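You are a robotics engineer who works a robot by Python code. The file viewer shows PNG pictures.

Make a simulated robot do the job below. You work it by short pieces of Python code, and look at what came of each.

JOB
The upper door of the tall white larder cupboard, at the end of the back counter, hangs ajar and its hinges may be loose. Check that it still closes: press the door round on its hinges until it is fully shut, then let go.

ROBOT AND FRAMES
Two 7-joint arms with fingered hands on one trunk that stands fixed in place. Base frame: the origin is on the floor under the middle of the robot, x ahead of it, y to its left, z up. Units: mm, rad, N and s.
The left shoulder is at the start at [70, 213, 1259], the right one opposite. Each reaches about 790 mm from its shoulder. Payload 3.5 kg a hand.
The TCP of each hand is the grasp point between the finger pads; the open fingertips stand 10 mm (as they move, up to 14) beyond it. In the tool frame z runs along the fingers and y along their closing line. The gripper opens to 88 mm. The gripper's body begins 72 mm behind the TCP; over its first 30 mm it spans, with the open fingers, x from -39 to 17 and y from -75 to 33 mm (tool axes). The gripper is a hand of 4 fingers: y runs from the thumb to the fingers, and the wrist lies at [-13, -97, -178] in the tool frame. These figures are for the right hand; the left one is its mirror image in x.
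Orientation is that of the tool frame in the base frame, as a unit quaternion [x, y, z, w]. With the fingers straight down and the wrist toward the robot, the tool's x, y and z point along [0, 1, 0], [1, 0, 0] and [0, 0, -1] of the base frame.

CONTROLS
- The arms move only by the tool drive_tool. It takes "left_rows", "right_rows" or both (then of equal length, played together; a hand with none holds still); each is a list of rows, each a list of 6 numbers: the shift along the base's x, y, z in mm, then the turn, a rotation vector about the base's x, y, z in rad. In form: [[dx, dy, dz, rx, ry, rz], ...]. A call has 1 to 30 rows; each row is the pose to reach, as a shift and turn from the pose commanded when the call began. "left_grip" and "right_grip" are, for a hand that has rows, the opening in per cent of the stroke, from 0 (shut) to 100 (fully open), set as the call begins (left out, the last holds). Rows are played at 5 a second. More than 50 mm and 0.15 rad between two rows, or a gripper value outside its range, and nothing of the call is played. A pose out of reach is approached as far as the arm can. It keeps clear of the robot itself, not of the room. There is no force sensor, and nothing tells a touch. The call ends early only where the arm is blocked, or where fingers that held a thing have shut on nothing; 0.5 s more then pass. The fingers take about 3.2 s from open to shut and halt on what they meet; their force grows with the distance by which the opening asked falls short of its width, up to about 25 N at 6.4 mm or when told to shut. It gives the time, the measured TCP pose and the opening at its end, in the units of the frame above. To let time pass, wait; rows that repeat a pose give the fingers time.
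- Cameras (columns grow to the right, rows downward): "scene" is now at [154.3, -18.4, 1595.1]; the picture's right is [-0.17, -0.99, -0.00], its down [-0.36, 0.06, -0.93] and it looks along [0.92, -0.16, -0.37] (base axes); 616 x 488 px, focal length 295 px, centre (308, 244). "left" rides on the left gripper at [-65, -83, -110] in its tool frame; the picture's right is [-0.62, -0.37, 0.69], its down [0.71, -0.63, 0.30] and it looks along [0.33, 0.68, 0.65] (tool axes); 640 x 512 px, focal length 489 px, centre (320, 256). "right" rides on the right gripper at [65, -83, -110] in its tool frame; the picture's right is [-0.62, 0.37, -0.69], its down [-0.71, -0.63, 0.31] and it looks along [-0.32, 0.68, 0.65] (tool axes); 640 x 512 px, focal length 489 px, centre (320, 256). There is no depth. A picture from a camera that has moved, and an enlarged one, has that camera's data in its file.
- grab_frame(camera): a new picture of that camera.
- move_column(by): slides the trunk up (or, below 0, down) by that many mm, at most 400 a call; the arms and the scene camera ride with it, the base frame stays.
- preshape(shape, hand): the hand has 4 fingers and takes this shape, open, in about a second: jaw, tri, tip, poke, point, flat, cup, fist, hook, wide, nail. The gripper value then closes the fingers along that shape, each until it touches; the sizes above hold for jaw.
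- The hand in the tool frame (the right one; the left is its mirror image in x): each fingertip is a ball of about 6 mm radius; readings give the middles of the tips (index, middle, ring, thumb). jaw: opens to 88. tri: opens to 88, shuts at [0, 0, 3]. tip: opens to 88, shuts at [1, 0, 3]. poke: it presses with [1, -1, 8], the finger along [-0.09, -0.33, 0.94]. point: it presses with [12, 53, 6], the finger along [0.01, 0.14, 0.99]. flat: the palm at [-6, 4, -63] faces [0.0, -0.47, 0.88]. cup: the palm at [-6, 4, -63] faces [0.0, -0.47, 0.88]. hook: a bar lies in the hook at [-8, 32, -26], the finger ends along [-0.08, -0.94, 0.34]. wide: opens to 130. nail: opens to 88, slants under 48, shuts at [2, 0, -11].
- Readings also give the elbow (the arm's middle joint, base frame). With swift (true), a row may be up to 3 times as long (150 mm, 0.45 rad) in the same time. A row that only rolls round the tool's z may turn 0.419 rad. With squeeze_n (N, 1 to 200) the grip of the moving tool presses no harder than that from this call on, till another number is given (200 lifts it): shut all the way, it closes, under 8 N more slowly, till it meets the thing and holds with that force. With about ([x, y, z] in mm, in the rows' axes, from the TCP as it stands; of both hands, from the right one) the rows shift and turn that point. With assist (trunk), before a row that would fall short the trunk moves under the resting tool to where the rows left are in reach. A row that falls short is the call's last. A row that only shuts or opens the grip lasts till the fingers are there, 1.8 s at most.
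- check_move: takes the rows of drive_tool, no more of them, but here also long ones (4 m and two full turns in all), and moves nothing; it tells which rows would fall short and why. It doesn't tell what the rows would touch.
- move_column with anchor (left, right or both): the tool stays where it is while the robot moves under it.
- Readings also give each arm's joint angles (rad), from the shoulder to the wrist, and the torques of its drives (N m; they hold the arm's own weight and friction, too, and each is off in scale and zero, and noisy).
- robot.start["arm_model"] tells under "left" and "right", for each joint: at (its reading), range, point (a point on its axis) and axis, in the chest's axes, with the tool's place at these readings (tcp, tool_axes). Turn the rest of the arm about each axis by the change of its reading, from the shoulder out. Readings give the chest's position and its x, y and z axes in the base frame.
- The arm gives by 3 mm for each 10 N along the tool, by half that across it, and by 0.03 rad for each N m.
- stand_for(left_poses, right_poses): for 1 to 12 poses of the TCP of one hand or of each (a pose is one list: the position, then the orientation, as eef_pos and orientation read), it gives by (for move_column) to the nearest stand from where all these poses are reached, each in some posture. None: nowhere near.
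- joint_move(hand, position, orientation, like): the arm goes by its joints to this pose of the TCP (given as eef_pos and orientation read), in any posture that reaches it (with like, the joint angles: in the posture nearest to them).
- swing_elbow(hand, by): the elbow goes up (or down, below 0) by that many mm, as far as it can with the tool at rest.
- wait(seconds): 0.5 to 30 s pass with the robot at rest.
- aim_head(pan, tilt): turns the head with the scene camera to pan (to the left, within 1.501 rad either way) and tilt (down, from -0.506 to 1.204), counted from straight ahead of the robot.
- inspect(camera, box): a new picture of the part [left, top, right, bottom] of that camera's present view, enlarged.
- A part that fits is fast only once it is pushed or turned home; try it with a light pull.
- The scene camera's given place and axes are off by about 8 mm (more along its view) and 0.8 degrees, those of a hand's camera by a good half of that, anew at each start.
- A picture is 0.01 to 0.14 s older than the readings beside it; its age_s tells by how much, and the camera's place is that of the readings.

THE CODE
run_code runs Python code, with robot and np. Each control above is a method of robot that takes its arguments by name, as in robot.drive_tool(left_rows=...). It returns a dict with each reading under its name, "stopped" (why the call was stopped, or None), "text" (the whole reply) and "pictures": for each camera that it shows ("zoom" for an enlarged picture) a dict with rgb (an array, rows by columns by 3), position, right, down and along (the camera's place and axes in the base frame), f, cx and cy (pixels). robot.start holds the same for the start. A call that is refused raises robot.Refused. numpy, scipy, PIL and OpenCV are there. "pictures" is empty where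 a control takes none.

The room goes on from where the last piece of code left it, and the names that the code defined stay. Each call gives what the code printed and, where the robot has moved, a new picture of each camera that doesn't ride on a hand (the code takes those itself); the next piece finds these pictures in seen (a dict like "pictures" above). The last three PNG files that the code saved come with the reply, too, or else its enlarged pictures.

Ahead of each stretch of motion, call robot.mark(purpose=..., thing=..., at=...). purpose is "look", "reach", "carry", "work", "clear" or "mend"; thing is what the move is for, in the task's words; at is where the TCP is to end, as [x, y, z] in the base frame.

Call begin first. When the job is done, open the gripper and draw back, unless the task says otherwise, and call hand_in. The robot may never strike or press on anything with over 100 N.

Request:
begin()

```text
The code runs in /workdir/runs/start0.
time_s: 0.0
left_eef_pos: [399.9, 75.3, 1604.8]
left_orientation: [0.707, 0.707, 0.0, 0.0]
left_finger_gap: 87.5
left_shape: jaw
left_fingertips: [[-4.6, 48.2, 2.1], [8.5, 48.8, 3.0], [22.8, 50.2, 0.1], [-0.3, -50.4, 1.0]]
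left_joint angles: [2.964, -0.159, 0.187, 0.475, -0.122, -1.833, 0.361]
left_joint torques: [5.08, 4.54, -0.33, -3.97, 0.24, 0.22, 0.05]
left_elbow: [146.7, 160.8, 1540.3]
right_eef_pos: [390.6, -258.8, 1605.3]
right_orientation: [0.708, 0.706, -0.001, 0.001]
right_finger_gap: 87.9
right_shape: jaw
right_fingertips: [[5.4, 48.7, 2.3], [-9.3, 50.4, 3.5], [-22.3, 50.0, -0.6], [0.4, -49.8, 0.8]]
right_joint angles: [2.964, -0.033, -0.236, 0.506, 0.658, -1.89, -0.771]
right_joint torques: [10.18, 0.48, -0.32, -3.2, -0.22, 0.28, 0.09]
right_elbow: [149.4, -210.5, 1543.3]
trunk travel left (down, up): [-822.0, 18.0]
chest position: [2.9, -0.9, 1258.2]
chest axes: [[1.0, 0.0002, -0.002], [-0.0002, 1.0, 0.0005], [0.002, -0.0005, 1.0]]
head pan, tilt: [-0.173, 0.375]
at 0 s; pictures: scene
```

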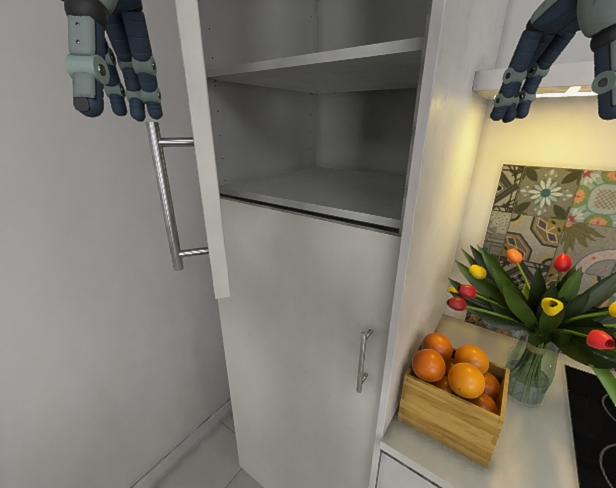

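```python
import json
from PIL import Image
s=robot.start
for k,v in s.items():
    if k not in('pictures','text'): print(k,v)
for c in ['scene','left','right']:
    r=robot.grab_frame(camera=c)
    p=r['pictures'][c]
    print(c,{k:v for k,v in p.items() if k!='rgb'})
    globals()['p0_'+c]=p
    im=Image.fromarray(p['rgb']); im=im.resize((im.width*2,im.height*2),Image.LANCZOS); im.save(c+'.png')
```

```text
stopped None
time_s 0.0
left_eef_pos [399.9, 75.3, 1604.8]
left_orientation [0.707, 0.707, 0.0, 0.0]
left_finger_gap 87.5
left_shape jaw
left_fingertips [[-4.6, 48.2, 2.1], [8.5, 48.8, 3.0], [22.8, 50.2, 0.1], [-0.3, -50.4, 1.0]]
left_joint angles [2.964, -0.159, 0.187, 0.475, -0.122, -1.833, 0.361]
left_joint torques [5.08, 4.54, -0.33, -3.97, 0.24, 0.22, 0.05]
left_elbow [146.7, 160.8, 1540.3]
right_eef_pos [390.6, -258.8, 1605.3]
right_orientation [0.708, 0.706, -0.001, 0.001]
right_finger_gap 87.9
right_shape jaw
right_fingertips [[5.4, 48.7, 2.3], [-9.3, 50.4, 3.5], [-22.3, 50.0, -0.6], [0.4, -49.8, 0.8]]
right_joint angles [2.964, -0.033, -0.236, 0.506, 0.658, -1.89, -0.771]
right_joint torques [10.18, 0.48, -0.32, -3.2, -0.22, 0.28, 0.09]
right_elbow [149.4, -210.5, 1543.3]
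trunk travel left (down, up) [-822.0, 18.0]
chest position [2.9, -0.9, 1258.2]
chest axes [[1.0, 0.0002, -0.002], [-0.0002, 1.0, 0.0005], [0.002, -0.0005, 1.0]]
head pan, tilt [-0.173, 0.375]
arm_model {'left': {'at': [2.96427, -0.15952, 0.18762, 0.47403, -0.122, -1.83312, 0.36216], 'range': [[-1.15192, 2.96706], [-0.40143, 2.56563], [-2.56563, 2.56563], [0.03491, 2.51327], [-1.46608, 1.46608], [-2.00713, 2.00713], [-3.00197, 3.00197]], 'point': [[67.5, 146.0, 0.2], [67.5, 213.5, 0.2], [82.7, 199.5, 86.3], [146.1, 161.5, 281.3], [254.9, 114.2, 470.7], [295.6, 89.6, 525.2], [328.9, 89.6, 481.4]], 'axis': [[0.0, -1.0, 0.0005], [-0.9847, 0.0001, 0.1744], [-0.1722, 0.1584, -0.9722], [0.2109, 0.97, 0.1207], [-0.7776, 0.0916, 0.6221], [-0.2814, -0.9354, -0.214], [-0.6051, -0.0001, 0.7961]], 'slides': [False, False, False, False, False, False, False], 'tcp': [393.2, 77.0, 347.8], 'tool_axes': [[-0.0007, 1.0, -0.0004], [1.0, 0.0007, 0.0041], [0.0041, -0.0004, -1.0]]}, 'right': {'at': [2.96427, -0.03281, -0.23649, 0.50684, 0.65886, -1.88967, -0.77213], 'range': [[-1.15192, 2.96706], [-0.40143, 2.56563], [-2.56563, 2.56563], [0.03491, 2.51327], [-1.46608, 1.46608], [-2.00713, 2.00713], [-3.00197, 3.00197]], 'point': [[67.5, -144.8, 0.4], [67.5, -212.3, 0.4], [82.9, -209.3, 87.5], [146.7, -209.2, 286.1], [261.8, -221.6, 477.3], [287.1, -269.4, 525.2], [320.4, -269.5, 481.4]], 'axis': [[0.0, -1.0, 0.0005], [0.9847, -0.0001, -0.1744], [0.1743, 0.0333, 0.9841], [0.2251, 0.9716, -0.0727], [0.7534, -0.2209, -0.6193], [-0.5562, -0.7165, -0.4211], [0.6055, -0.0023, -0.7958]], 'slides': [False, False, False, False, False, False, False], 'tcp': [384.9, -257.3, 347.8], 'tool_axes': [[0.0013, 1.0, -0.0019], [1.0, -0.0013, 0.0046], [0.0046, -0.0019, -1.0]]}}
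scene {'position': array([ 154.3,  -18.4, 1595.1]), 'right': array([-1.713e-01, -9.852e-01, -2.000e-04]), 'down': array([-0.3623,  0.0632, -0.9299]), 'along': array([ 0.9162, -0.1593, -0.3677]), 'f': 295.0, 'cx': 308.0, 'cy': 244.0, 'age_s': 0.088}
left {'position': array([ 316.9,   10.5, 1715.9]), 'right': array([-0.3672, -0.6202, -0.6932]), 'down': array([-0.6307,  0.7138, -0.3045]), 'along': array([ 0.6837,  0.3254, -0.6533]), 'f': 489.0, 'cx': 320.0, 'cy': 256.0, 'age_s': 0.089}
right {'position': array([ 309. , -194. , 1715.2]), 'right': array([ 0.3676, -0.6199,  0.6932]), 'down': array([-0.631 , -0.7138, -0.3037]), 'along': array([ 0.6831, -0.3257, -0.6536]), 'f': 489.0, 'cx': 320.0, 'cy': 256.0, 'age_s': 0.1}
at 0 s; pictures: scene.png, left.png, right.png
```

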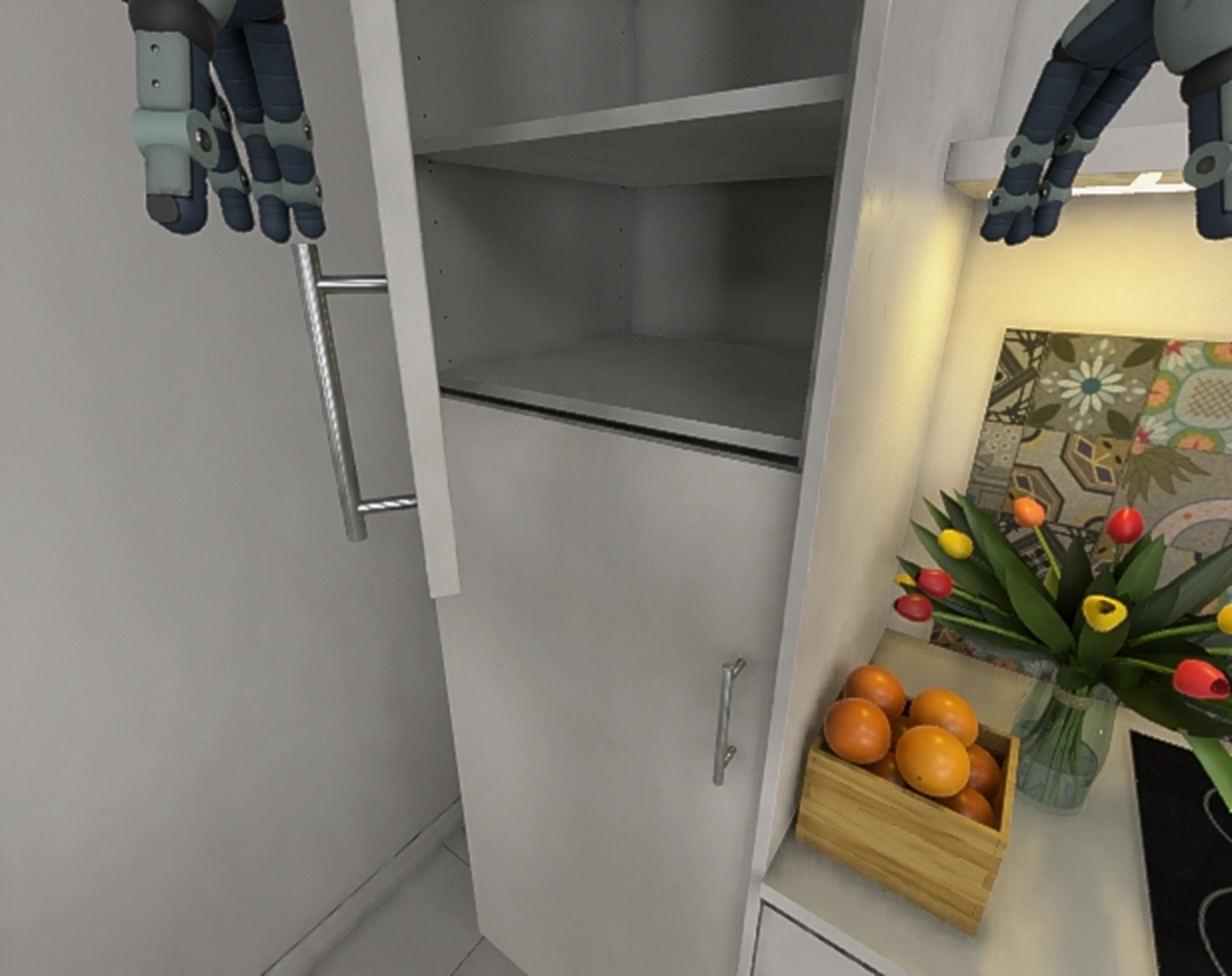

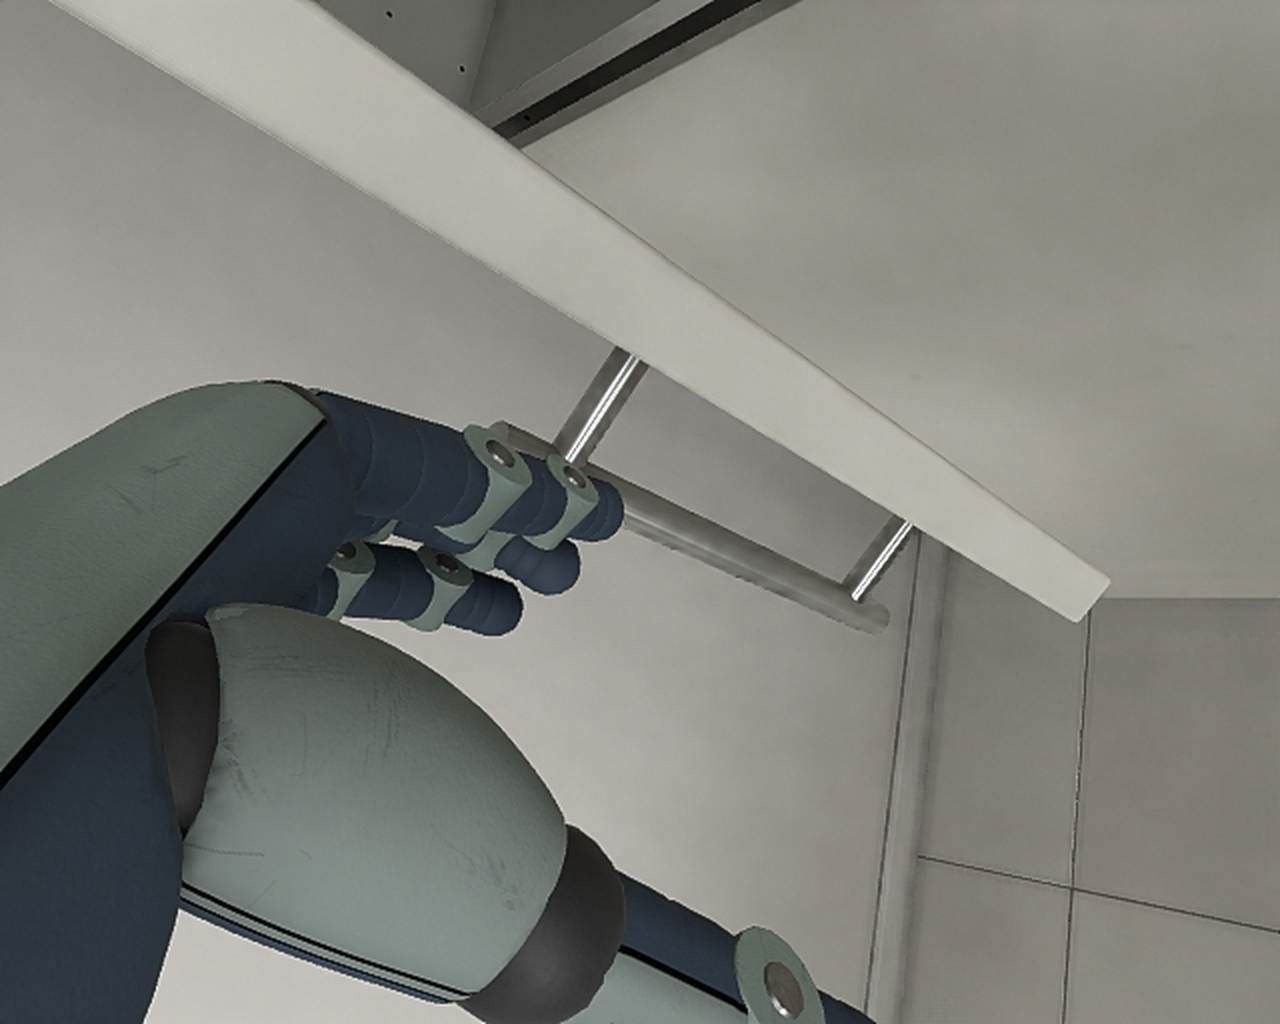

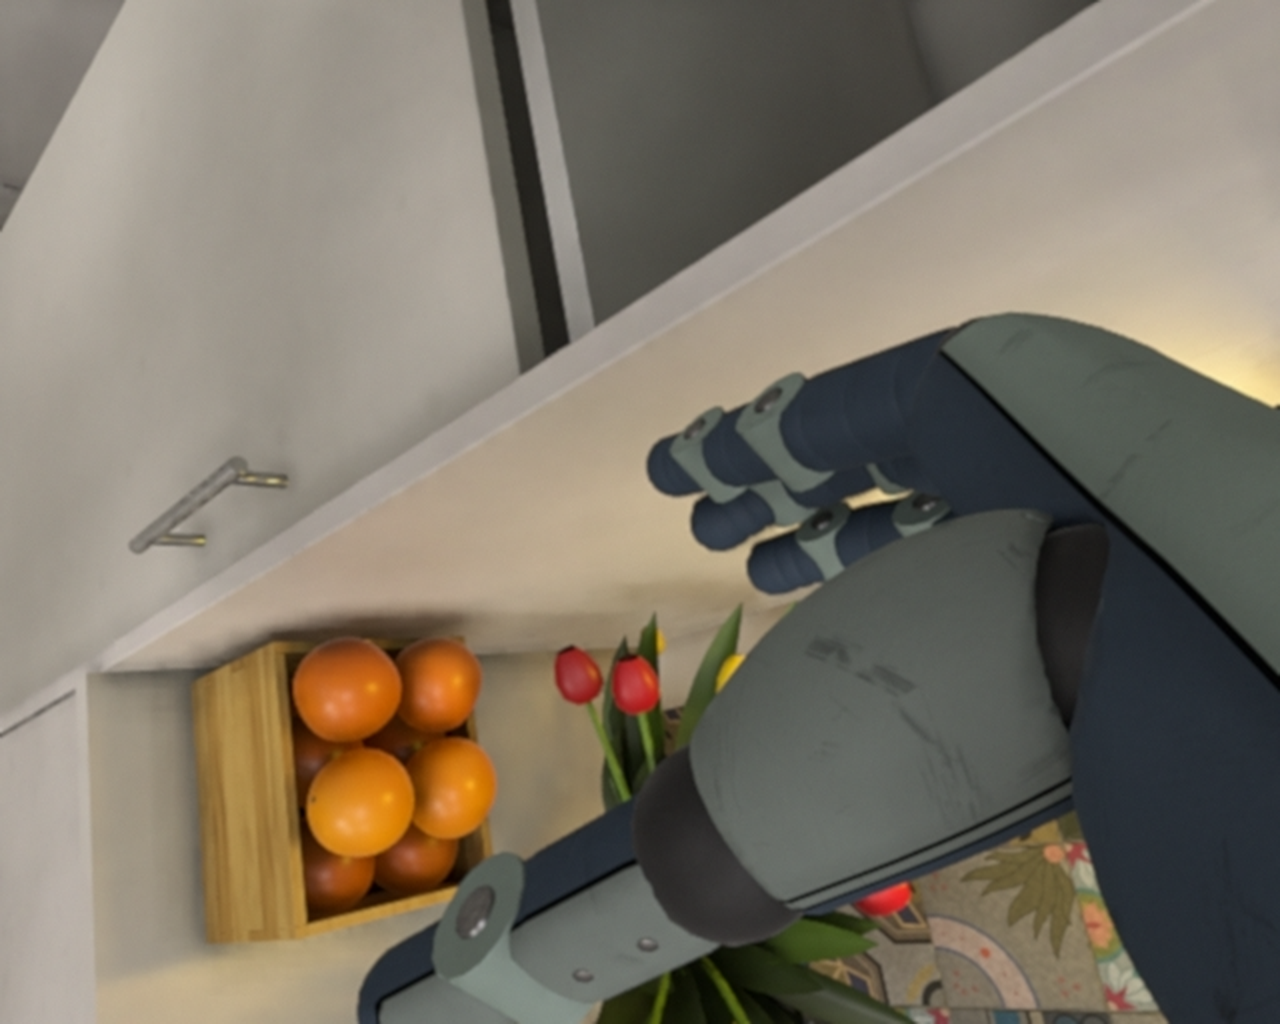

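```python
def ray(p,u,v):
    d=p['along']+p['right']*(u-p['cx'])/p['f']+p['down']*(v-p['cy'])/p['f']
    return np.array(p['position'],float),d/np.linalg.norm(d)
def tri(*rs):
    A=np.zeros((3,3));b=np.zeros(3)
    for o,d in rs:
        M=np.eye(3)-np.outer(d,d);A+=M;b+=M@o
    x=np.linalg.solve(A,b)
    return x.round(1),[round(float(np.linalg.norm(np.cross(x-o,d))),1) for o,d in rs]
def proj(p,X):
    q=np.array(X,float)-p['position']
    z=q@p['along']
    return np.array([p['cx']+p['f']*(q@p['right'])/z,p['cy']+p['f']*(q@p['down'])/z])
def atz(r,z):
    o,d=r;return (o+d*(z-o[2])/d[2]).round(1)
S=lambda u,v:ray(p0_scene,u/2,v/2);L=lambda u,v:ray(p0_left,u/2,v/2);R_=lambda u,v:ray(p0_right,u/2,v/2)
print('door corner outer',tri(S(430,598),L(1078,622)))
print('door corner inner',tri(S(460,593),L(1111,581)))
print('handle bot',tri(S(357,538),L(882,620)))
print('handle top',tri(S(305,244),L(499,434)))
print('post lo',tri(S(358,507),L(850,598)))
print('post hi',tri(S(316,286),L(562,460)))
print('low handle top',tri(S(727,665),R_(240,465)))
print('low handle bot',tri(S(718,783),R_(135,547)))
print('counter corner',tri(S(762,882),R_(88,672)))
print('lower door top right',tri(S(799,473),R_(520,373)))
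print('crate',tri(S(976,934),R_(208,942)))
for nm,cam,box in [('z1','scene',[150,150,290,310]),('z2','scene',[330,170,450,270]),('z3','left',[200,0,420,130])]:
    r=robot.inspect(camera=cam,box=box);p=r['pictures']['zoom'];globals()[nm]=p
    print(p['rgb'].shape,p['f'],p['cx'],p['cy'])
    Image.fromarray(p['rgb']).save(nm+'.png')
```

```text
door corner outer (array([ 452.2,   42.2, 1416.4]), [6.7, 6.7])
door corner inner (array([ 455. ,   26.4, 1416.1]), [7.0, 7.0])
handle bot (array([ 484.5,   84. , 1442. ]), [6.5, 6.5])
handle top (array([ 487.3,   82.8, 1601.1]), [4.9, 4.9])
post lo (array([ 486.7,   81.7, 1460.7]), [7.1, 7.1])
post hi (array([ 489.1,   82.3, 1581.6]), [5.6, 5.6])
low handle top (array([ 620.1, -214.5, 1206.2]), [0.5, 0.5])
low handle bot (array([ 615.7, -213.9, 1049.9]), [0.5, 0.5])
counter corner (array([ 574.5, -259.3,  936.6]), [0.8, 0.8])
lower door top right (array([ 617.5, -261. , 1415.6]), [5.0, 5.0])
crate (array([ 480.7, -451.5,  944.7]), [0.3, 0.3])
(488, 616, 3) 899.6 576.4 286.7
(488, 616, 3) 1439.4 -92.2 361.1
(512, 640, 3) 1422.4 349.1 744.7
at 0 s; pictures: z1.png, z2.png, z3.png
```

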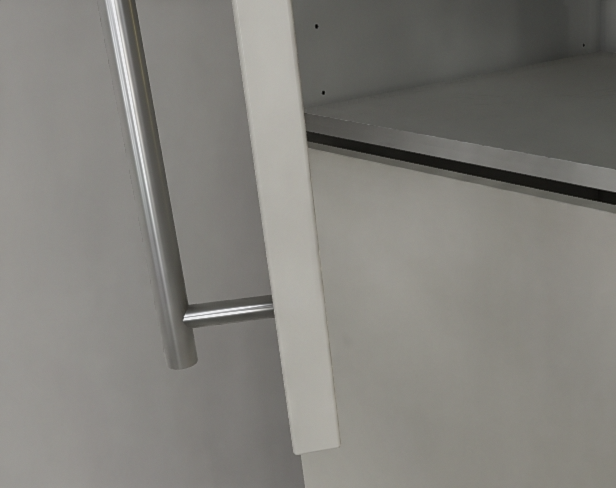

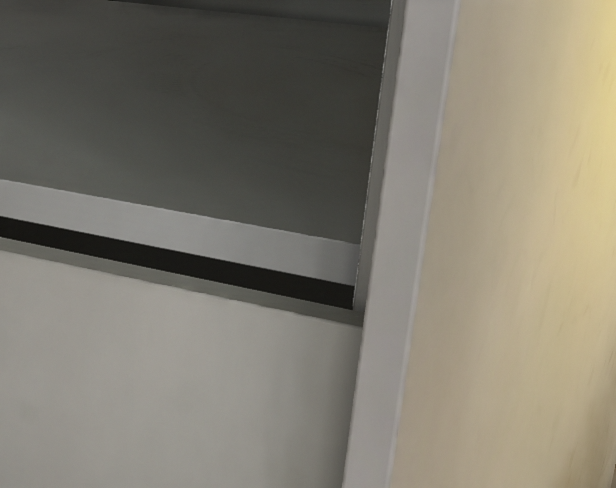

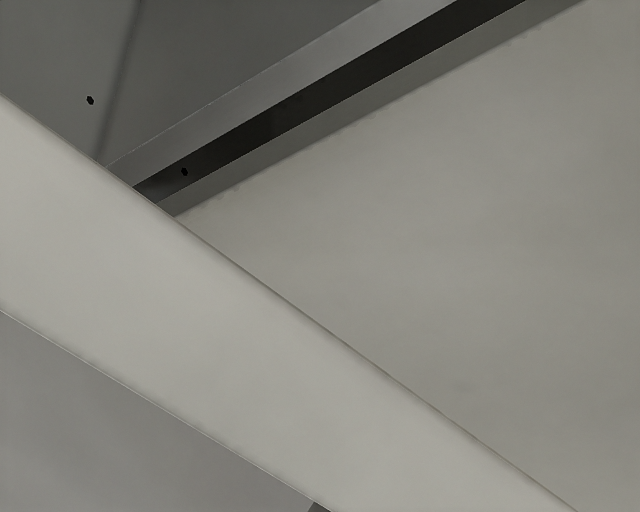

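```python
for z in (1400,1410,1420):
    print(z,'scene',atz(ray(z1,308,148),z),atz(ray(z1,615,213),z),atz(ray(z2,0,250),z),atz(ray(z2,362,327),z))
    print(z,'left',atz(ray(z3,175,217),z),atz(ray(z3,585,0),z))
    print(z,'right',atz(R_(462,0),z),atz(R_(520,373),z))
print('floor corner lower door',atz(S(482,935),0),atz(S(482,935),50),atz(S(482,935),100))
print('skirting',atz(S(458,826),0),atz(S(300,975),0),atz(L(950,545),0),atz(L(897,1015),0))
print('counter',atz(S(762,882),930),atz(S(920,975),930),atz(S(887,630),930),atz(R_(88,672),930),atz(R_(97,1020),930))
for nm,cam,box in [('z4','scene',[50,50,200,170]),('z5','scene',[470,30,616,150]),('z6','scene',[150,290,400,488])]:
    r=robot.inspect(camera=cam,box=box);p=r['pictures']['zoom'];globals()[nm]=p
    print(p['rgb'].shape,p['f'],p['cx'],p['cy'])
    Image.fromarray(p['rgb']).save(nm+'.png')
from scipy.spatial.transform import Rotation as Rot
for h,z in (('left',z4),('right',z5)):
    Rm=Rot.from_quat(s[h+'_orientation']).as_matrix()
    for t in s[h+'_fingertips']:
        X=np.array(s[h+'_eef_pos'])+Rm@t
        print(h,X.round(1),proj(z,X).round(1), (2*proj(globals()['p0_'+h],X)).round())
```

```text
1400 scene [1044.4   90.3 1400. ] [ 782.4 -156.8 1400. ] [ 769.5 -168.2 1400. ] [ 645.7 -284.6 1400. ]
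1400 left [ 984.5  105.2 1400. ] [ 811.4  -67.9 1400. ]
1400 right [ 789.6 -112.3 1400. ] [ 638.8 -261.2 1400. ]
1410 scene [ 998.8   84.7 1410. ] [ 750.2 -149.7 1410. ] [ 738.  -160.6 1410. ] [ 620.5 -270.9 1410. ]
1410 left [ 963.4  102.2 1410. ] [ 795.7  -65.5 1410. ]
1410 right [ 774.4 -114.9 1410. ] [ 628.3 -259.  1410. ]
1420 scene [ 953.1   79.1 1420. ] [ 718.  -142.6 1420. ] [ 706.4 -152.9 1420. ] [ 595.3 -257.3 1420. ]
1420 left [ 942.3   99.2 1420. ] [ 780.1  -63.  1420. ]
1420 right [ 759.1 -117.5 1420. ] [ 617.9 -256.9 1420. ]
floor corner lower door [1166.9  148.7    0. ] [1135.1  143.5   50. ] [1103.4  138.3  100. ]
skirting [1491.   230.9    0. ] [1150.4  572.5    0. ] [1377.6  307.5    0. ] [771.5 926.4   0. ]
counter [ 579.3 -261.2  930. ] [ 464.1 -378.5  930. ] [ 997.8 -689.1  930. ] [ 576.1 -260.4  930. ] [ 408.3 -425.2  930. ]
(488, 616, 3) 1199.5 1052.2 788.9
(488, 616, 3) 1199.5 -636.5 870.3
(488, 616, 3) 726.8 389.3 -113.2
left [ 448.1   70.7 1602.7] [395.3 275.8] [602. 484.]
left [ 448.7   83.8 1601.8] [330.  280.2] [563. 532.]
left [ 450.1   98.1 1604.7] [254.9 264.9] [507. 575.]
left [ 349.5   75.  1603.8] [116.1 244.9] [ 856. 1012.]
right [ 439.3 -253.5 1603. ] [105.2 361.4] [678. 482.]
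right [ 441.  -268.3 1601.8] [151.4 366.8] [723. 534.]
right [ 440.5 -281.2 1606. ] [202.5 349.1] [778. 576.]
right [ 340.8 -258.3 1604.5] [555.6 336.7] [ 426. 1017.]
at 0 s; pictures: z4.png, z5.png, z6.png
```

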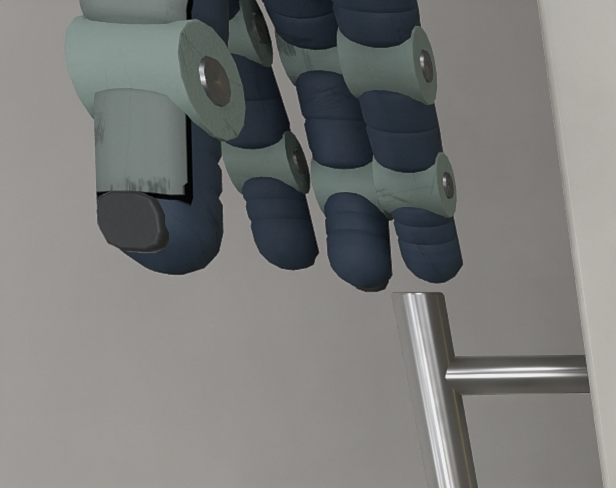

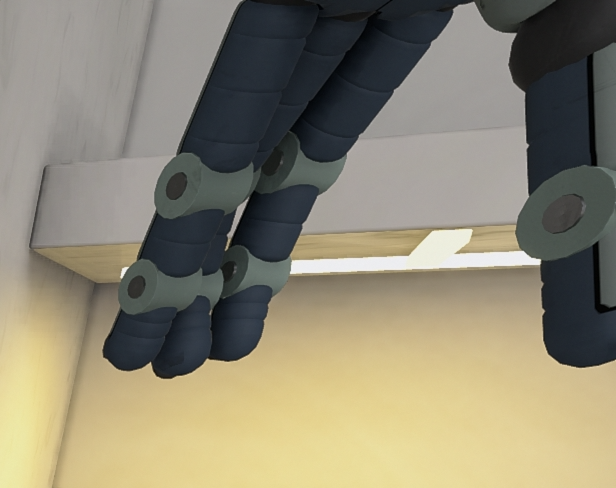

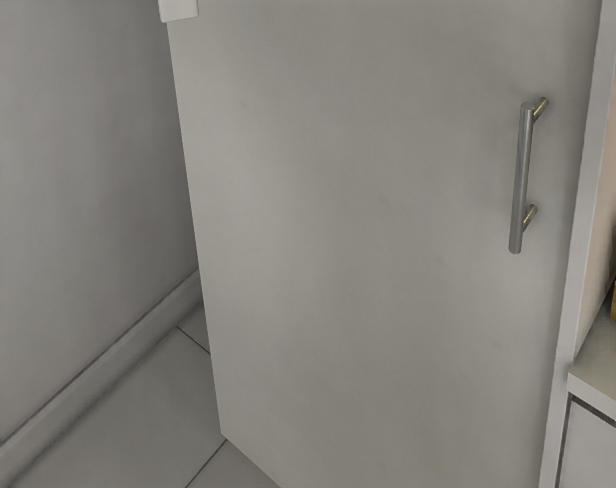

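```python
from scipy.optimize import least_squares
def corr(p,c):
    q=dict(p);B=np.array([p['right'],p['down'],p['along']]).T
    B2=B@Rot.from_rotvec(c[3:]).as_matrix()
    q['position']=p['position']+B@c[:3];q['right'],q['down'],q['along']=B2.T
    return q
def o2(p,u,v): return (p,u/2,v/2)
ci={'S':0,'L':1,'R':2}
def tip(h,i):
    return np.array(s[h+'_eef_pos'])+Rot.from_quat(s[h+'_orientation']).as_matrix()@s[h+'_fingertips'][i]
known=[(tip('left',0),'S',(z4,431,254)),(tip('left',1),'S',(z4,358,261)),(tip('left',2),'S',(z4,286,241)),
(tip('right',0),'S',(z5,132,345)),(tip('right',1),'S',(z5,180,351)),(tip('right',2),'S',(z5,235,335)),
(tip('left',0),'L',o2(p0_left,597,511)),(tip('left',1),'L',o2(p0_left,553,566)),(tip('left',2),'L',o2(p0_left,496,607)),
(tip('right',0),'R',o2(p0_right,675,466)),(tip('right',1),'R',o2(p0_right,719,521)),(tip('right',2),'R',o2(p0_right,776,566))]
sc=lambda u,v:('S',o2(p0_scene,u,v));lc=lambda u,v:('L',o2(p0_left,u,v));rc=lambda u,v:('R',o2(p0_right,u,v))
pts={'dco':[('S',(z1,294,455)),lc(1078,622)],'dci':[('S',(z1,340,447)),lc(1111,581)],
'hb':[('S',(z1,183,363)),lc(878,620)],'ht':[('S',(z4,418,293)),lc(499,436)],
'lht':[('S',(z6,528,106)),rc(237,467)],'lhb':[('S',(z6,515,250)),rc(137,545)],
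'cc':[('S',(z6,569,373)),rc(88,672)],'crate':[sc(976,934),rc(208,942)],
'hole1':[('S',(z1,323.5,92.5)),('L',(z3,90,100))],'hole2':[('S',(z1,316.5,26)),lc(389,14)]}
names=list(pts)
X0=[tri(*[ray(*o[1]) for o in pts[n]])[0] for n in names]
# lines: lower door top front edge (dir u), verticals
topedge=[('S',(z1,308,148)),('S',(z1,615,213)),('S',(z2,0,250)),('S',(z2,362,327)),('L',(z3,175,217)),('L',(z3,585,0)),rc(462,0),rc(520,373)]
leftedge=[('S',(z6,167,25)),('S',(z6,221,432)),lc(1105,598),lc(1278,598),rc(127,0),rc(0,230)]
counter=[('S',(z6,569,373)),sc(920,975),rc(88,672),rc(97,1020)]
dedge_o=[('S',(z1,294,455)),sc(351,0),lc(1078,622),lc(50,0)]
dedge_i=[('S',(z1,340,447)),sc(397,0),lc(1111,581),lc(317,0)]
panel=[('S',(z2,399,470)),sc(888,0),rc(100,672),rc(1215,0)]
def lres(cams,obs,P,d):
    out=[]
    for c,(p,u,v) in obs:
        q=corr(p,cams[ci[c]]);o,r=ray(q,u,v)
        n=np.cross(P-o,d);n/=np.linalg.norm(n)
        out.append((n@r)/0.002)
    return out
def unpack(x):
    return x[:18].reshape(3,6),x[18:18+3*len(names)].reshape(-1,3),x[18+3*len(names):]
def res(x):
    cams,X,g=unpack(x);out=[]
    out+=list(cams[0]/[5,5,7,.01,.01,.01])+list(cams[1]/[3,3,4,.006,.006,.006])+list(cams[2]/[3,3,4,.006,.006,.006])
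    for P,c,(p,u,v) in known:
        out+=list((proj(corr(p,cams[ci[c]]),P)-[u,v])/p['f']/0.008)
    for n,P in zip(names,X):
        for c,(p,u,v) in pts[n]:
            out+=list((proj(corr(p,cams[ci[c]]),P)-[u,v])/p['f']/0.0025)
    u=np.array([np.cos(g[0]),np.sin(g[0]),0]);Z=np.array([0,0,1.])
    C=g[1:4]
    out+=lres(cams,topedge,C,u)+lres(cams,leftedge,C,Z)+lres(cams,counter,X[names.index('cc')],u)
    out+=lres(cams,dedge_o,X[0],Z)+lres(cams,dedge_i,X[1],Z)+lres(cams,panel,np.array([g[4],g[5],1400]),Z)
    out+=list((X[2]-X[3])[:2])+list((X[4]-X[5])[:2])
    return np.array(out)
x0=np.r_[np.zeros(18),np.ravel(X0),0.78,960,100,1412,590,-270]
sol=least_squares(res,x0,x_scale='jac');cams,X,g=unpack(sol.x)
np.set_printoptions(suppress=True,precision=3,linewidth=160)
print(cams);print(dict(zip(names,X.round(1).tolist())));print(g,np.degrees(g[0]));print(sol.fun.round(1))
cS=lambda p:corr(p,cams[0])
print('top right visible',atz(ray(cS(z2),362,327),g[3]))
print('door width',np.linalg.norm(X[0][:2]-g[1:3]))
print('skirting',atz(ray(cS(p0_scene),229,413),0),atz(ray(cS(p0_scene),150,487),0),atz(ray(corr(p0_left,cams[1]),475,272),0),atz(ray(corr(p0_left,cams[1]),448,507),0))
```

```text
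[[-6.523  4.697 -0.557  0.001  0.002 -0.006]
 [ 5.171 -5.054 -1.17   0.006 -0.021 -0.003]
 [-0.408  2.295  3.679  0.002  0.005  0.004]]
{'dco': [466.0, 44.2, 1402.5], 'dci': [469.0, 26.6, 1402.5], 'hb': [502.1, 90.2, 1427.8], 'ht': [502.6, 89.5, 1595.3], 'lht': [631.5, -217.8, 1190.1], 'lhb': [631.6, -217.8, 1027.2], 'cc': [586.1, -264.0, 914.2], 'crate': [489.0, -460.8, 924.8], 'hole1': [1105.1, 90.4, 1436.8], 'hole2': [1105.7, 90.4, 1501.9]}
[   0.781 1023.901  122.162 1404.462  593.534 -270.42 ] 44.73314044977436
[ -1.3   0.9  -0.1   0.1   0.2  -0.6   1.7  -1.7  -0.3   1.1  -3.4  -0.6  -0.1   0.8   0.9   0.3   0.8   0.6  -0.3  -0.3   0.5  -0.6   0.3  -0.2  -0.2   0.5
  -0.4   0.5  -0.9   0.3  -0.2   0.7   0.6  -0.2   0.7  -0.2   0.1   0.5   0.4   0.3   0.3   0.1  -0.8   0.1   1.9  -3.2  -0.2   0.    3.   -4.4  -2.3   0.2
   1.5  -2.6   0.7  -0.2  -0.4   1.    0.6   0.6   0.2  -1.    0.3  -0.1  -0.3  -0.1   0.6  -0.5  -0.4  -0.3  -0.1  -0.    0.    0.1  -3.3   0.3   1.7  -2.2
  -3.1   0.2   1.5  -2.    0.8   0.2   0.   -0.6   0.5  -1.6   1.2   0.1  -6.   -1.8 -10.6  30.7  -0.8  -1.   -0.6   1.3   0.4  -0.8   0.9  -1.3  -4.1   3.2
   0.3  -1.   -5.9   5.1   2.   -1.9   0.6  -0.2  -0.5   0.7  -0.1  -0. ]
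top right visible [ 626.4 -268.8 1404.5]
door width 563.3496679097278
skirting [1483.3  227.1    0. ] [1144.9  567.1    0. ] [1426.8  321.8   -0. ] [808.8 944.8   0. ]
at 0 s; pictures: none, as the robot has not moved
```

```python
leftedge=[('S',(z6,167,25)),('S',(z6,221,432)),rc(127,0),rc(0,230)]
sol=least_squares(res,x0,x_scale='jac',loss='soft_l1');cams,X,g=unpack(sol.x)
print(cams);print(dict(zip(names,X.round(1).tolist())));print(g,np.degrees(g[0]));print(sol.fun.round(1))
cS=lambda p:corr(p,cams[0]);cL=lambda p:corr(p,cams[1]);cR=lambda p:corr(p,cams[2])
print('top right visible',atz(ray(cS(z2),362,327),g[3]))
print('door width',np.linalg.norm(X[0][:2]-g[1:3]))
print('skirting',atz(ray(cS(p0_scene),229,413),0),atz(ray(cS(p0_scene),150,487),0),atz(ray(corr(p0_left,cams[1]),475,272),0),atz(ray(corr(p0_left,cams[1]),448,507),0))
```

```text
[[-5.756  2.535 -0.787 -0.007 -0.001 -0.003]
 [ 1.107 -3.127 -0.328  0.015  0.003 -0.004]
 [ 0.282  2.737  0.26   0.004  0.001  0.001]]
{'dco': [461.2, 43.5, 1405.3], 'dci': [464.6, 26.3, 1404.9], 'hb': [498.7, 88.0, 1429.1], 'ht': [499.2, 87.8, 1595.7], 'lht': [630.2, -215.5, 1188.1], 'lhb': [630.3, -215.4, 1023.6], 'cc': [585.8, -262.3, 907.0], 'crate': [488.4, -461.2, 917.3], 'hole1': [1079.3, 82.1, 1437.9], 'hole2': [1079.1, 82.3, 1501.4]}
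[   0.779 1046.998  142.126 1401.139  591.664 -268.778] 44.65119507710642
[-1.2  0.5 -0.1 -0.7 -0.1 -0.3  0.4 -1.  -0.1  2.5  0.4 -0.7  0.1  0.9  0.1  0.7  0.2  0.2 -0.5  0.   0.3 -0.3  0.   0.2  0.   0.  -0.2 -0.  -0.6 -0.2 -0.4
  0.5  0.3 -0.4  0.3 -0.2  0.   0.6  0.2  0.3 -0.1  0.  -0.1 -0.  -0.2  0.5  0.4 -0.   0.5 -0.8 -0.   0.3 -0.2 -0.7  1.2 -0.3 -0.2  1.7  0.2  0.4  0.2 -0.7
  0.2 -0.1 -0.2  0.2  0.4 -0.3 -0.1 -0.2 -0.  -0.   0.   0.  -0.1  0.   0.  -0.1 -0.1  0.   0.  -0.1  0.4  0.1 -0.  -0.4  0.  -0.2  0.3 -0.1 -0.1  0.3  0.2
 -0.5 -0.4  1.8  0.1 -0.2  0.2  0.4  0.6 -1.  -0.4  0.8 -1.   0.8  2.  -1.6  0.1 -0.  -0.5  0.3 -0.1 -0.1]
top right visible [ 628.7 -269.5 1401.1]
door width 593.9958150342653
skirting [1468.9  235.5    0. ] [1133.4  575.3    0. ] [1402.9  277.9    0. ] [796.9 900.4   0. ]
at 0 s; pictures: none, as the robot has not moved
```

```python
from scipy.spatial.transform import Slerp
H=np.array([g[1],g[2],0.]);a_shut=g[0];a_open=np.arctan2(*(H[:2]-X[0][:2])[::-1])
print(np.degrees([a_open,a_shut]))
def un(a): return np.array([np.cos(a),np.sin(a),0]),np.array([-np.sin(a),np.cos(a),0])
uS,nS=un(a_shut)
# upper carcass floor front edge relative to lower door's face
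def line_uv(obs):
    A=[];b=[]
    for o,d in obs:
        m=np.cross(d,uS);m/=np.linalg.norm(m);A.append([m@nS,m[2]]);b.append(m@(o-H))
    return np.linalg.lstsq(np.array(A),np.array(b),rcond=None)[0].round(1)
print('carcass floor top edge',line_uv([ray(cS(z2),0,180),ray(cS(z2),358,244),ray(cR(p0_right),537/2,0),ray(cR(p0_right),594/2,324/2),ray(cL(z3),105,167),ray(cL(z3),380,0)]))
print('carcass floor bottom edge',line_uv([ray(cS(z2),0,217),ray(cS(z2),354,286),ray(cR(p0_right),510/2,0),ray(cR(p0_right),570/2,342/2),ray(cL(z3),133,187),ray(cL(z3),458,0)]))
print('lower door back edge',line_uv([ray(cS(z2),0,237),ray(cS(z2),352,310),ray(cR(p0_right),485/2,0),ray(cR(p0_right),546/2,356/2),ray(cL(z3),156,203),ray(cL(z3),527,0)]))
P0=np.array(s['left_eef_pos']);R0=Rot.from_quat(s['left_orientation'])
tips=np.array(s['left_fingertips']);mid=tips[1]
RC,ZC,LAG,PITCH=480,1470,np.radians(10),np.radians(24)
def pose(a,off):
    u,n=un(a);psi=a-np.pi/2+LAG
    Rm=Rot.from_euler('z',psi)*Rot.from_euler('y',-(np.pi/2-PITCH))*R0
    lead=min((Rm.apply(t-mid))@n for t in tips[:3])
    c=H-RC*u+n*(off+6.5-lead)+[0,0,ZC]
    return c-Rm.apply(mid),Rm
def rows_from(poses,Pc,Rc): return [list(map(float,np.r_[p-Pc,(r*Rc.inv()).as_rotvec()])) for p,r in poses]
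P1,R1=pose(a_open,22)
m0=P0+R0.apply(mid);m1=P1+R1.apply(mid);uO,nO=un(a_open)
B=[m0,m0+[-5,75,-15],m1+nO*105+[0,0,10],m1]
sl=Slerp([0,1],Rot.concatenate([R0,R1]))
def ease(N,k=3):
    w=np.minimum(1,np.minimum(np.arange(1,N+1),np.arange(N,0,-1))/k);return np.cumsum(w)/w.sum()
appr=[]
for t in np.clip(ease(16),0,1):
    m=(1-t)**3*B[0]+3*t*(1-t)**2*B[1]+3*t*t*(1-t)*B[2]+t**3*B[3]
    r=sl(t);appr.append((m-r.apply(mid),r))
sph=[(t+[0,0,-k],9) for t in tips[:3] for k in (0,20,40,60)]+[(tips[3]+[0,0,-k],13) for k in (0,25,50,75)]+[(np.array([10,y,z]),32) for y,z in((10,-80),(-40,-90),(-60,-130),(-97,-178))]+[(np.array([-65,-83,-110]),30)]
def clear(p,r,a):
    u,n=un(a);dh=dd=1e9
    for c,rad in sph:
        q=p+r.apply(c)-H;rr,nn,z=-q@u,q@n,q[2]
        dh=min(dh,np.linalg.norm([rr-549,nn-np.clip(nn,0,38),z-np.clip(z,1429,1596)])-rad-6)
        dd=min(dd,np.linalg.norm([rr-np.clip(rr,0,594),nn-np.clip(nn,-18,0),z-max(z,1405)])-rad)
    return round(dh),round(dd)
for p,r in [(P0,R0)]+appr: print(p.round(),(p+r.apply([13,-97,-178])).round(),clear(p,r,a_open))
push=[pose(a,0) for a in np.linspace(a_open,a_shut,10)]+[pose(a_shut,-8),pose(a_shut,-16)]
print(push[-3][0],clear(*push[-3],a_shut))
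print(robot.check_move(left_rows=rows_from(appr+push,P0,R0))['text'])
```

```text
[ 9.558 44.651]
carcass floor top edge [ -33.  1422.4]
carcass floor bottom edge [ -31.  1405.6]
lower door back edge [ -17.9 1400.3]
[ 400.   75. 1605.] [ 303.   88. 1783.] (36, 21)
[ 399.   82. 1603.] [ 299.  100. 1778.] (36, 26)
[ 400.   95. 1597.] [ 292.  124. 1767.] (36, 36)
[ 403.  112. 1587.] [ 287.  159. 1746.] (36, 49)
[ 410.  128. 1574.] [ 287.  192. 1723.] (36, 61)
[ 419.  142. 1560.] [ 291.  223. 1696.] (37, 71)
[ 431.  154. 1545.] [ 301.  251. 1667.] (38, 78)
[ 444.  163. 1528.] [ 314.  276. 1636.] (40, 83)
[ 458.  169. 1512.] [ 330.  297. 1604.] (42, 86)
[ 473.  172. 1496.] [ 350.  314. 1572.] (43, 86)
[ 489.  171. 1480.] [ 372.  326. 1540.] (44, 83)
[ 504.  167. 1465.] [ 396.  333. 1510.] (44, 77)
[ 519.  159. 1452.] [ 421.  335. 1481.] (43, 68)
[ 532.  147. 1441.] [ 447.  331. 1454.] (41, 55)
[ 544.  131. 1432.] [ 473.  321. 1430.] (40, 39)
[ 550.  118. 1428.] [ 490.  311. 1417.] (39, 26)
[ 553.  110. 1427.] [ 498.  305. 1410.] (38, 20)
[ 676.755 -183.582 1426.639] (35, -2)
left hand would fall short: row 4, 5, 6, 7, 8, 9, 10, 11, 12, 13, 14, 15, 16, 17, 18, 19, 20, 21, 22, 23, 24, 25, 26, 27, 28 (row 4: joint 1, 5 at its end (1 is at the shoulder); short by 12.0 mm and 0.052 rad; another posture of the arm reaches the last pose; with assist the robot looks for a place from which the rows are in reach)
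left fingertips at the last pose, as now bent (base frame): [[701.0, -211.0, 1471.0], [710.0, -200.0, 1471.0], [716.0, -187.0, 1473.0], [670.0, -183.0, 1381.0]]
at 0 s; pictures: scene
```

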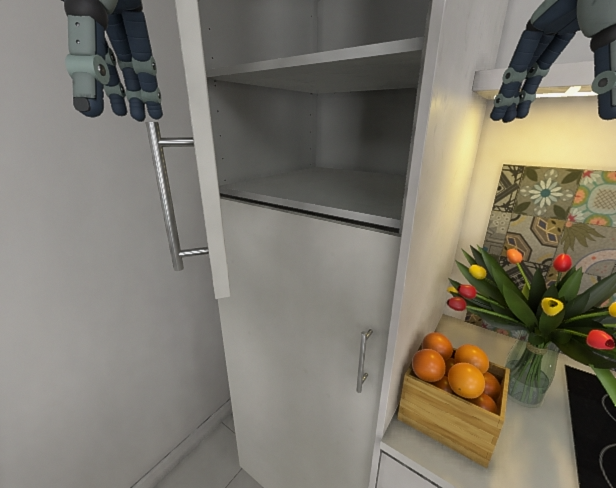

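```python
AM=s['arm_model']['left'];q_at=np.array(AM['at']);rng=np.array(AM['range'])
CP=np.array(s['chest position']);CA=np.array(s['chest axes']).T
def fk(q,full=False):
    Rm=np.eye(3);t=np.zeros(3);ps=[];ax=[]
    for i in range(7):
        p=np.array(AM['point'][i]);a=np.array(AM['axis'][i]);a=a/np.linalg.norm(a)
        ps.append(CP+CA@(Rm@p+t));ax.append(CA@Rm@a)
        Ri=Rot.from_rotvec(a*(q[i]-q_at[i])).as_matrix()
        t=t+Rm@(p-Ri@p);Rm=Rm@Ri
    P=CP+CA@(Rm@AM['tcp']+t);Rt=Rot.from_matrix(CA@Rm@np.array(AM['tool_axes']).T)
    return (P,Rt,np.array(ps),np.array(ax)) if full else (P,Rt)
def ik(P,Rt,q0,w=3.,wc=0.):
    def f(q):
        p,r=fk(q);return np.r_[p-P,300*(r*Rt.inv()).as_rotvec(),w*(q-q0),wc*(q-rng.mean(1))/(rng[:,1]-rng[:,0])]
    so=least_squares(f,np.clip(q0,rng[:,0]+1e-3,rng[:,1]-1e-3),bounds=(rng[:,0],rng[:,1]))
    return so.x,np.linalg.norm(so.fun[:6])
print(fk(q_at)[0])
def mkappr(N=18,yp=1.6,pp=1.3,b1=(10,70,-35),b2=100):
    Bz=[m0,m0+b1,m1+nO*b2+[0,0,5],m1];out=[]
    psi=a_open-np.pi/2+LAG
    for t in np.clip(ease(N),0,1):
        m=(1-t)**3*Bz[0]+3*t*(1-t)**2*Bz[1]+3*t*t*(1-t)*Bz[2]+t**3*Bz[3]
        r=Rot.from_euler('z',psi*t**yp)*Rot.from_euler('y',-(np.pi/2-PITCH)*(1-(1-t)**pp))*R0
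        out.append((m-r.apply(mid),r))
    return out
appr=mkappr()
q=q_at.copy()
for i,(p,r) in enumerate(appr+push):
    q,e=ik(p,r,q);print(i+1,p.round(),q.round(2),round(e,1),fk(q,True)[2][3].round(),clear(p,r,a_open) if i<len(appr) else '')
print(robot.check_move(left_rows=rows_from(appr+push,P0,R0))['text'])
```

```text
[ 396.78    76.005 1605.252]
1 [ 401.   80. 1601.] [ 2.97 -0.1   0.22  0.52 -0.45 -1.8   0.66] 0.2 [ 149.  176. 1542.] (35, 25)
2 [ 403.   89. 1593.] [ 2.97 -0.04  0.22  0.55 -0.89 -1.75  1.04] 0.2 [ 149.  193. 1544.] (33, 32)
3 [ 407.  102. 1580.] [ 2.97 -0.02  0.09  0.56 -1.37 -1.6   1.41] 0.1 [ 150.  204. 1544.] (30, 43)
4 [ 414.  115. 1567.] [ 2.97 -0.04 -0.13  0.55 -1.47 -1.37  1.38] 19.6 [ 150.  204. 1544.] (28, 53)
5 [ 422.  126. 1553.] [ 2.97 -0.08 -0.39  0.58 -1.47 -1.08  1.25] 41.9 [ 148.  199. 1544.] (27, 61)
6 [ 431.  137. 1538.] [ 2.97 -0.4  -1.03  1.09 -1.47 -0.33  0.86] 46.4 [ 134.  120. 1533.] (28, 68)
7 [ 442.  146. 1524.] [ 2.97 -0.4  -1.06  1.26 -1.47 -0.19  0.67] 44.0 [ 133.  121. 1533.] (30, 73)
8 [ 454.  153. 1510.] [ 2.97 -0.4  -1.06  1.45 -1.47 -0.05  0.46] 38.4 [ 133.  121. 1533.] (33, 77)
9 [ 466.  159. 1496.] [ 2.97 -0.4  -1.03  1.62 -1.47  0.07  0.25] 27.0 [ 134.  120. 1533.] (36, 79)
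10 [ 479.  162. 1483.] [ 2.97 -0.4  -0.98  1.76 -1.47  0.19  0.09] 13.4 [ 135.  120. 1532.] (38, 79)
11 [ 492.  163. 1471.] [ 2.97 -0.29 -0.87  1.8  -1.47  0.23 -0.08] 7.0 [ 139.  150. 1540.] (40, 77)
12 [ 505.  162. 1459.] [ 2.96 -0.15 -0.75  1.81 -1.47  0.24 -0.24] 0.0 [ 145.  189. 1544.] (42, 73)
13 [ 517.  157. 1449.] [ 2.9   0.   -0.63  1.76 -1.47  0.23 -0.36] 0.0 [ 163.  230. 1540.] (42, 67)
14 [ 528.  150. 1441.] [ 2.83  0.14 -0.5   1.68 -1.47  0.19 -0.44] 0.0 [ 184.  267. 1527.] (42, 59)
15 [ 538.  140. 1434.] [ 2.73  0.26 -0.35  1.57 -1.47  0.13 -0.49] 0.0 [ 208.  298. 1507.] (41, 48)
16 [ 546.  126. 1429.] [ 2.61  0.36 -0.19  1.44 -1.47  0.05 -0.49] 0.0 [ 234.  320. 1481.] (40, 35)
17 [ 551.  116. 1427.] [ 2.52  0.4  -0.06  1.34 -1.47 -0.02 -0.47] 0.0 [ 252.  330. 1462.] (39, 25)
18 [ 553.  110. 1427.] [ 2.47  0.42  0.    1.28 -1.47 -0.06 -0.45] 0.0 [ 261.  333. 1452.] (38, 19)
19 [ 557.   88. 1427.] [ 2.47  0.38  0.02  1.29 -1.43 -0.02 -0.46] 0.0 [ 264.  320. 1455.] 
20 [ 562.   55. 1427.] [ 2.53  0.3   0.02  1.41 -1.34  0.09 -0.52] 0.0 [ 256.  299. 1473.] 
21 [ 569.   22. 1427.] [ 2.57  0.22  0.05  1.49 -1.24  0.21 -0.55] 0.0 [ 251.  275. 1485.] 
22 [ 578.  -10. 1427.] [ 2.59  0.14  0.09  1.52 -1.12  0.32 -0.53] 0.0 [ 248.  251. 1493.] 
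23 [ 589.  -41. 1427.] [ 2.6   0.06  0.15  1.52 -0.98  0.42 -0.48] 0.0 [ 246.  227. 1497.] 
24 [ 603.  -72. 1427.] [ 2.6  -0.01  0.22  1.49 -0.82  0.49 -0.41] 0.0 [ 246.  202. 1497.] 
25 [ 618. -102. 1427.] [ 2.59 -0.09  0.29  1.43 -0.63  0.53 -0.32] 0.0 [ 248.  179. 1493.] 
26 [ 636. -130. 1427.] [ 2.55 -0.16  0.37  1.34 -0.44  0.54 -0.23] 0.0 [ 254.  157. 1484.] 
27 [ 655. -158. 1427.] [ 2.49 -0.23  0.43  1.2  -0.25  0.51 -0.17] 0.0 [ 263.  133. 1469.] 
28 [ 677. -184. 1427.] [ 2.4  -0.32  0.48  0.99 -0.09  0.43 -0.13] 0.0 [ 276.  107. 1444.] 
29 [ 682. -189. 1427.] [ 2.36 -0.34  0.47  0.93 -0.08  0.4  -0.13] 0.0 [ 281.  102. 1435.] 
30 [ 688. -195. 1427.] [ 2.32 -0.36  0.47  0.85 -0.08  0.37 -0.13] 0.0 [ 286.   97. 1425.] 
left hand would fall short: row 4, 5, 6, 7, 8, 9, 10, 11, 12, 13, 14, 15, 16, 17, 18, 19, 20, 21, 22, 23, 24, 25, 26, 27, 28, 29, 30 (row 4: joint 1, 5 at its end (1 is at the shoulder); short by 17.0 mm and 0.087 rad; another posture of the arm reaches the last pose; with assist the robot looks for a place from which the rows are in reach)
left fingertips at the last pose, as now bent (base frame): [[701.0, -211.0, 1471.0], [710.0, -200.0, 1471.0], [716.0, -187.0, 1473.0], [670.0, -183.0, 1381.0]]
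at 0 s; pictures: scene
```

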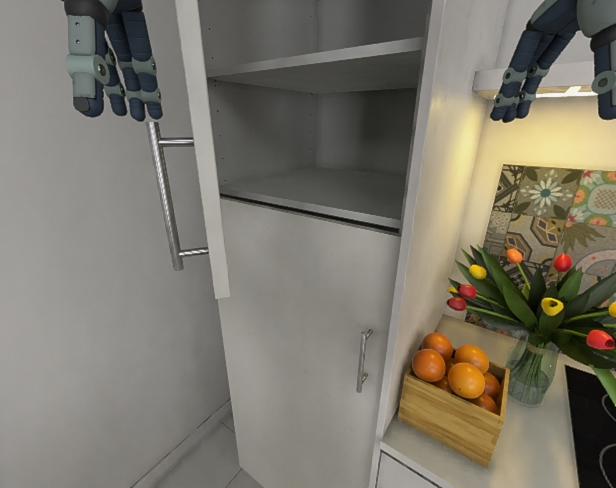

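```python
RC,ZC=475,1475
def pose(a,off):
    t=np.clip((a-a_open)/(a_shut-a_open),0,1)
    lag=np.radians(28+(8-28)*t);pit=np.radians(32+(26-32)*t)
    u,n=un(a);psi=a-np.pi/2+lag
    Rm=Rot.from_euler('z',psi)*Rot.from_euler('y',-(np.pi/2-pit))*R0
    lead=min((Rm.apply(t_-mid))@n for t_ in tips[:3])
    c=H-RC*u+n*(off+6.5-lead)+[0,0,ZC]
    return c-Rm.apply(mid),Rm
P1,R1=pose(a_open,25);m1=P1+R1.apply(mid)
rs=np.random.default_rng(0)
for k in range(8):
    q,e=ik(P1,R1,rs.uniform(rng[:,0],rng[:,1]) if k else q_at,w=0.2,wc=2)
    print(q.round(2),round(e,1),fk(q,True)[2][3].round())
push=[pose(a,0) for a in np.linspace(a_open,a_shut,10)]+[pose(a_shut,-8),pose(a_shut,-16)]
def mkappr(N=18,yp=1.,pp=1.3,b1=(20,75,-10),b2=70,b3=20):
    Bz=[m0,m0+b1,m1+nO*b2+[0,0,b3],m1];out=[]
    psi=a_open-np.pi/2+np.radians(28)
    for t in np.clip(ease(N),0,1):
        m=(1-t)**3*Bz[0]+3*t*(1-t)**2*Bz[1]+3*t*t*(1-t)*Bz[2]+t**3*Bz[3]
        r=Rot.from_euler('z',psi*t**yp)*Rot.from_euler('y',-np.radians(90-32)*t**pp)*R0
        out.append((m-r.apply(mid),r))
    return out
for yp,pp in((1,1),(1,1.3),(1,1.7),(1.3,1.5),(0.8,1.5)):
    appr=mkappr(16,yp,pp);q=q_at.copy();Q=[];E=[]
    for p,r in appr+push:
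        q,e=ik(p,r,q,wc=1.5);Q.append(q);E.append(e)
    Q=np.array(Q)
    print(yp,pp,'err',round(max(E),1),Q.min(0).round(2),Q.max(0).round(2),np.min([clear(p,r,a_open) for p,r in appr],0))
    print(robot.check_move(left_rows=rows_from(appr+push,P0,R0))['text'])
```

```text
[ 2.47  0.99  1.    1.77 -0.08 -0.23 -1.05] 0.0 [ 195.  447. 1391.]
[ 2.12  0.32 -0.33  0.03 -1.47  0.08  0.5 ] 94.5 [ 321.  315. 1379.]
[ 1.04  0.05  2.57  2.35 -0.5   1.52 -3.  ] 208.0 [ 337.  212. 1129.]
[ 2.27  1.04  1.31  1.77  0.1  -0.23 -1.14] 0.0 [ 208.  453. 1364.]
[-1.15  2.57  1.39  0.03  1.14  1.62  3.  ] 230.0 [ 280.  397. 1357.]
[ 2.38  1.02  1.14  1.77  0.   -0.23 -1.09] 0.0 [ 201.  450. 1378.]
[ 2.2   1.05  1.41  1.77  0.15 -0.23 -1.17] 0.0 [ 212.  454. 1356.]
[ 2.42  1.01  1.09  1.77 -0.03 -0.23 -1.08] 0.0 [ 199.  449. 1383.]
1 1 err 27.5 [ 2.34 -0.4  -0.95  0.51 -1.47 -1.8  -0.39] [ 2.97  0.06  0.29  1.66 -0.16  0.57  1.27] [24 23]
left hand would fall short: row 5, 6, 7, 8, 9, 10, 11, 12, 13, 14, 15, 16, 17, 18, 19, 20, 21, 22, 23, 24, 25, 26, 27, 28 (row 5: joint 1, 5 at its end (1 is at the shoulder); short by 23.0 mm and 0.105 rad; another posture of the arm reaches the last pose; with assist the robot looks for a place from which the rows are in reach)
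left fingertips at the last pose, as now bent (base frame): [[704.0, -207.0, 1476.0], [714.0, -197.0, 1476.0], [720.0, -184.0, 1478.0], [672.0, -177.0, 1387.0]]
1 1.3 err 17.5 [ 2.34 -0.4  -0.88  0.5  -1.47 -1.81 -0.39] [ 2.97  0.06  0.29  1.66 -0.16  0.57  1.12] [24 23]
left hand would fall short: row 6, 7, 8, 9, 10, 11, 12, 13, 14, 15, 16, 17, 18, 19, 20, 21, 22, 23, 24, 25, 26, 27, 28 (row 6: joint 1, 5 at its end (1 is at the shoulder); short by 18.0 mm and 0.087 rad; another posture of the arm reaches the last pose; with assist the robot looks for a place from which the rows are in reach)
left fingertips at the last pose, as now bent (base frame): [[704.0, -207.0, 1476.0], [714.0, -197.0, 1476.0], [720.0, -184.0, 1478.0], [672.0, -177.0, 1387.0]]
1 1.7 err 5.7 [ 2.34 -0.4  -0.79  0.49 -1.47 -1.81 -0.39] [ 2.97  0.08  0.29  1.66 -0.13  0.57  0.94] [24 23]
left hand would fall short: row 7, 8, 9, 10, 11, 12, 13, 14, 15 (row 7: joint 1, 5 at its end (1 is at the shoulder); short by 8.0 mm and 0.035 rad; another posture of the arm reaches the last pose; with assist the robot looks for a place from which the rows are in reach)
left fingertips at the last pose, as now bent (base frame): [[704.0, -207.0, 1476.0], [714.0, -197.0, 1476.0], [720.0, -184.0, 1478.0], [672.0, -177.0, 1387.0]]
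1.3 1.5 err 13.0 [ 2.34 -0.4  -0.92  0.49 -1.47 -1.81 -0.39] [ 2.97  0.06  0.29  1.66 -0.13  0.57  1.11] [23 23]
left hand would fall short: row 6, 7, 8, 9, 10, 11, 12, 13, 14, 15, 16, 17, 18, 19, 20, 21, 22, 23, 24, 25, 26, 27, 28 (row 6: joint 1, 5 at its end (1 is at the shoulder); short by 8.0 mm and 0.035 rad; another posture of the arm reaches the last pose; with assist the robot looks for a place from which the rows are in reach)
left fingertips at the last pose, as now bent (base frame): [[704.0, -207.0, 1476.0], [714.0, -197.0, 1476.0], [720.0, -184.0, 1478.0], [672.0, -177.0, 1387.0]]
0.8 1.5 err 7.4 [ 2.34 -0.4  -0.77  0.51 -1.47 -1.8  -0.39] [ 2.97  0.11  0.29  1.66 -0.16  0.57  0.93] [25 23]
left hand would fall short: row 7, 8, 9, 10, 11, 12, 13, 14, 15, 16, 17 (row 7: joint 1, 5 at its end (1 is at the shoulder); short by 18.0 mm and 0.087 rad; another posture of the arm reaches the last pose; with assist the robot looks for a place from which the rows are in reach)
left fingertips at the last pose, as now bent (base frame): [[704.0, -207.0, 1476.0], [714.0, -197.0, 1476.0], [720.0, -184.0, 1478.0], [672.0, -177.0, 1387.0]]
at 0 s; pictures: scene
```

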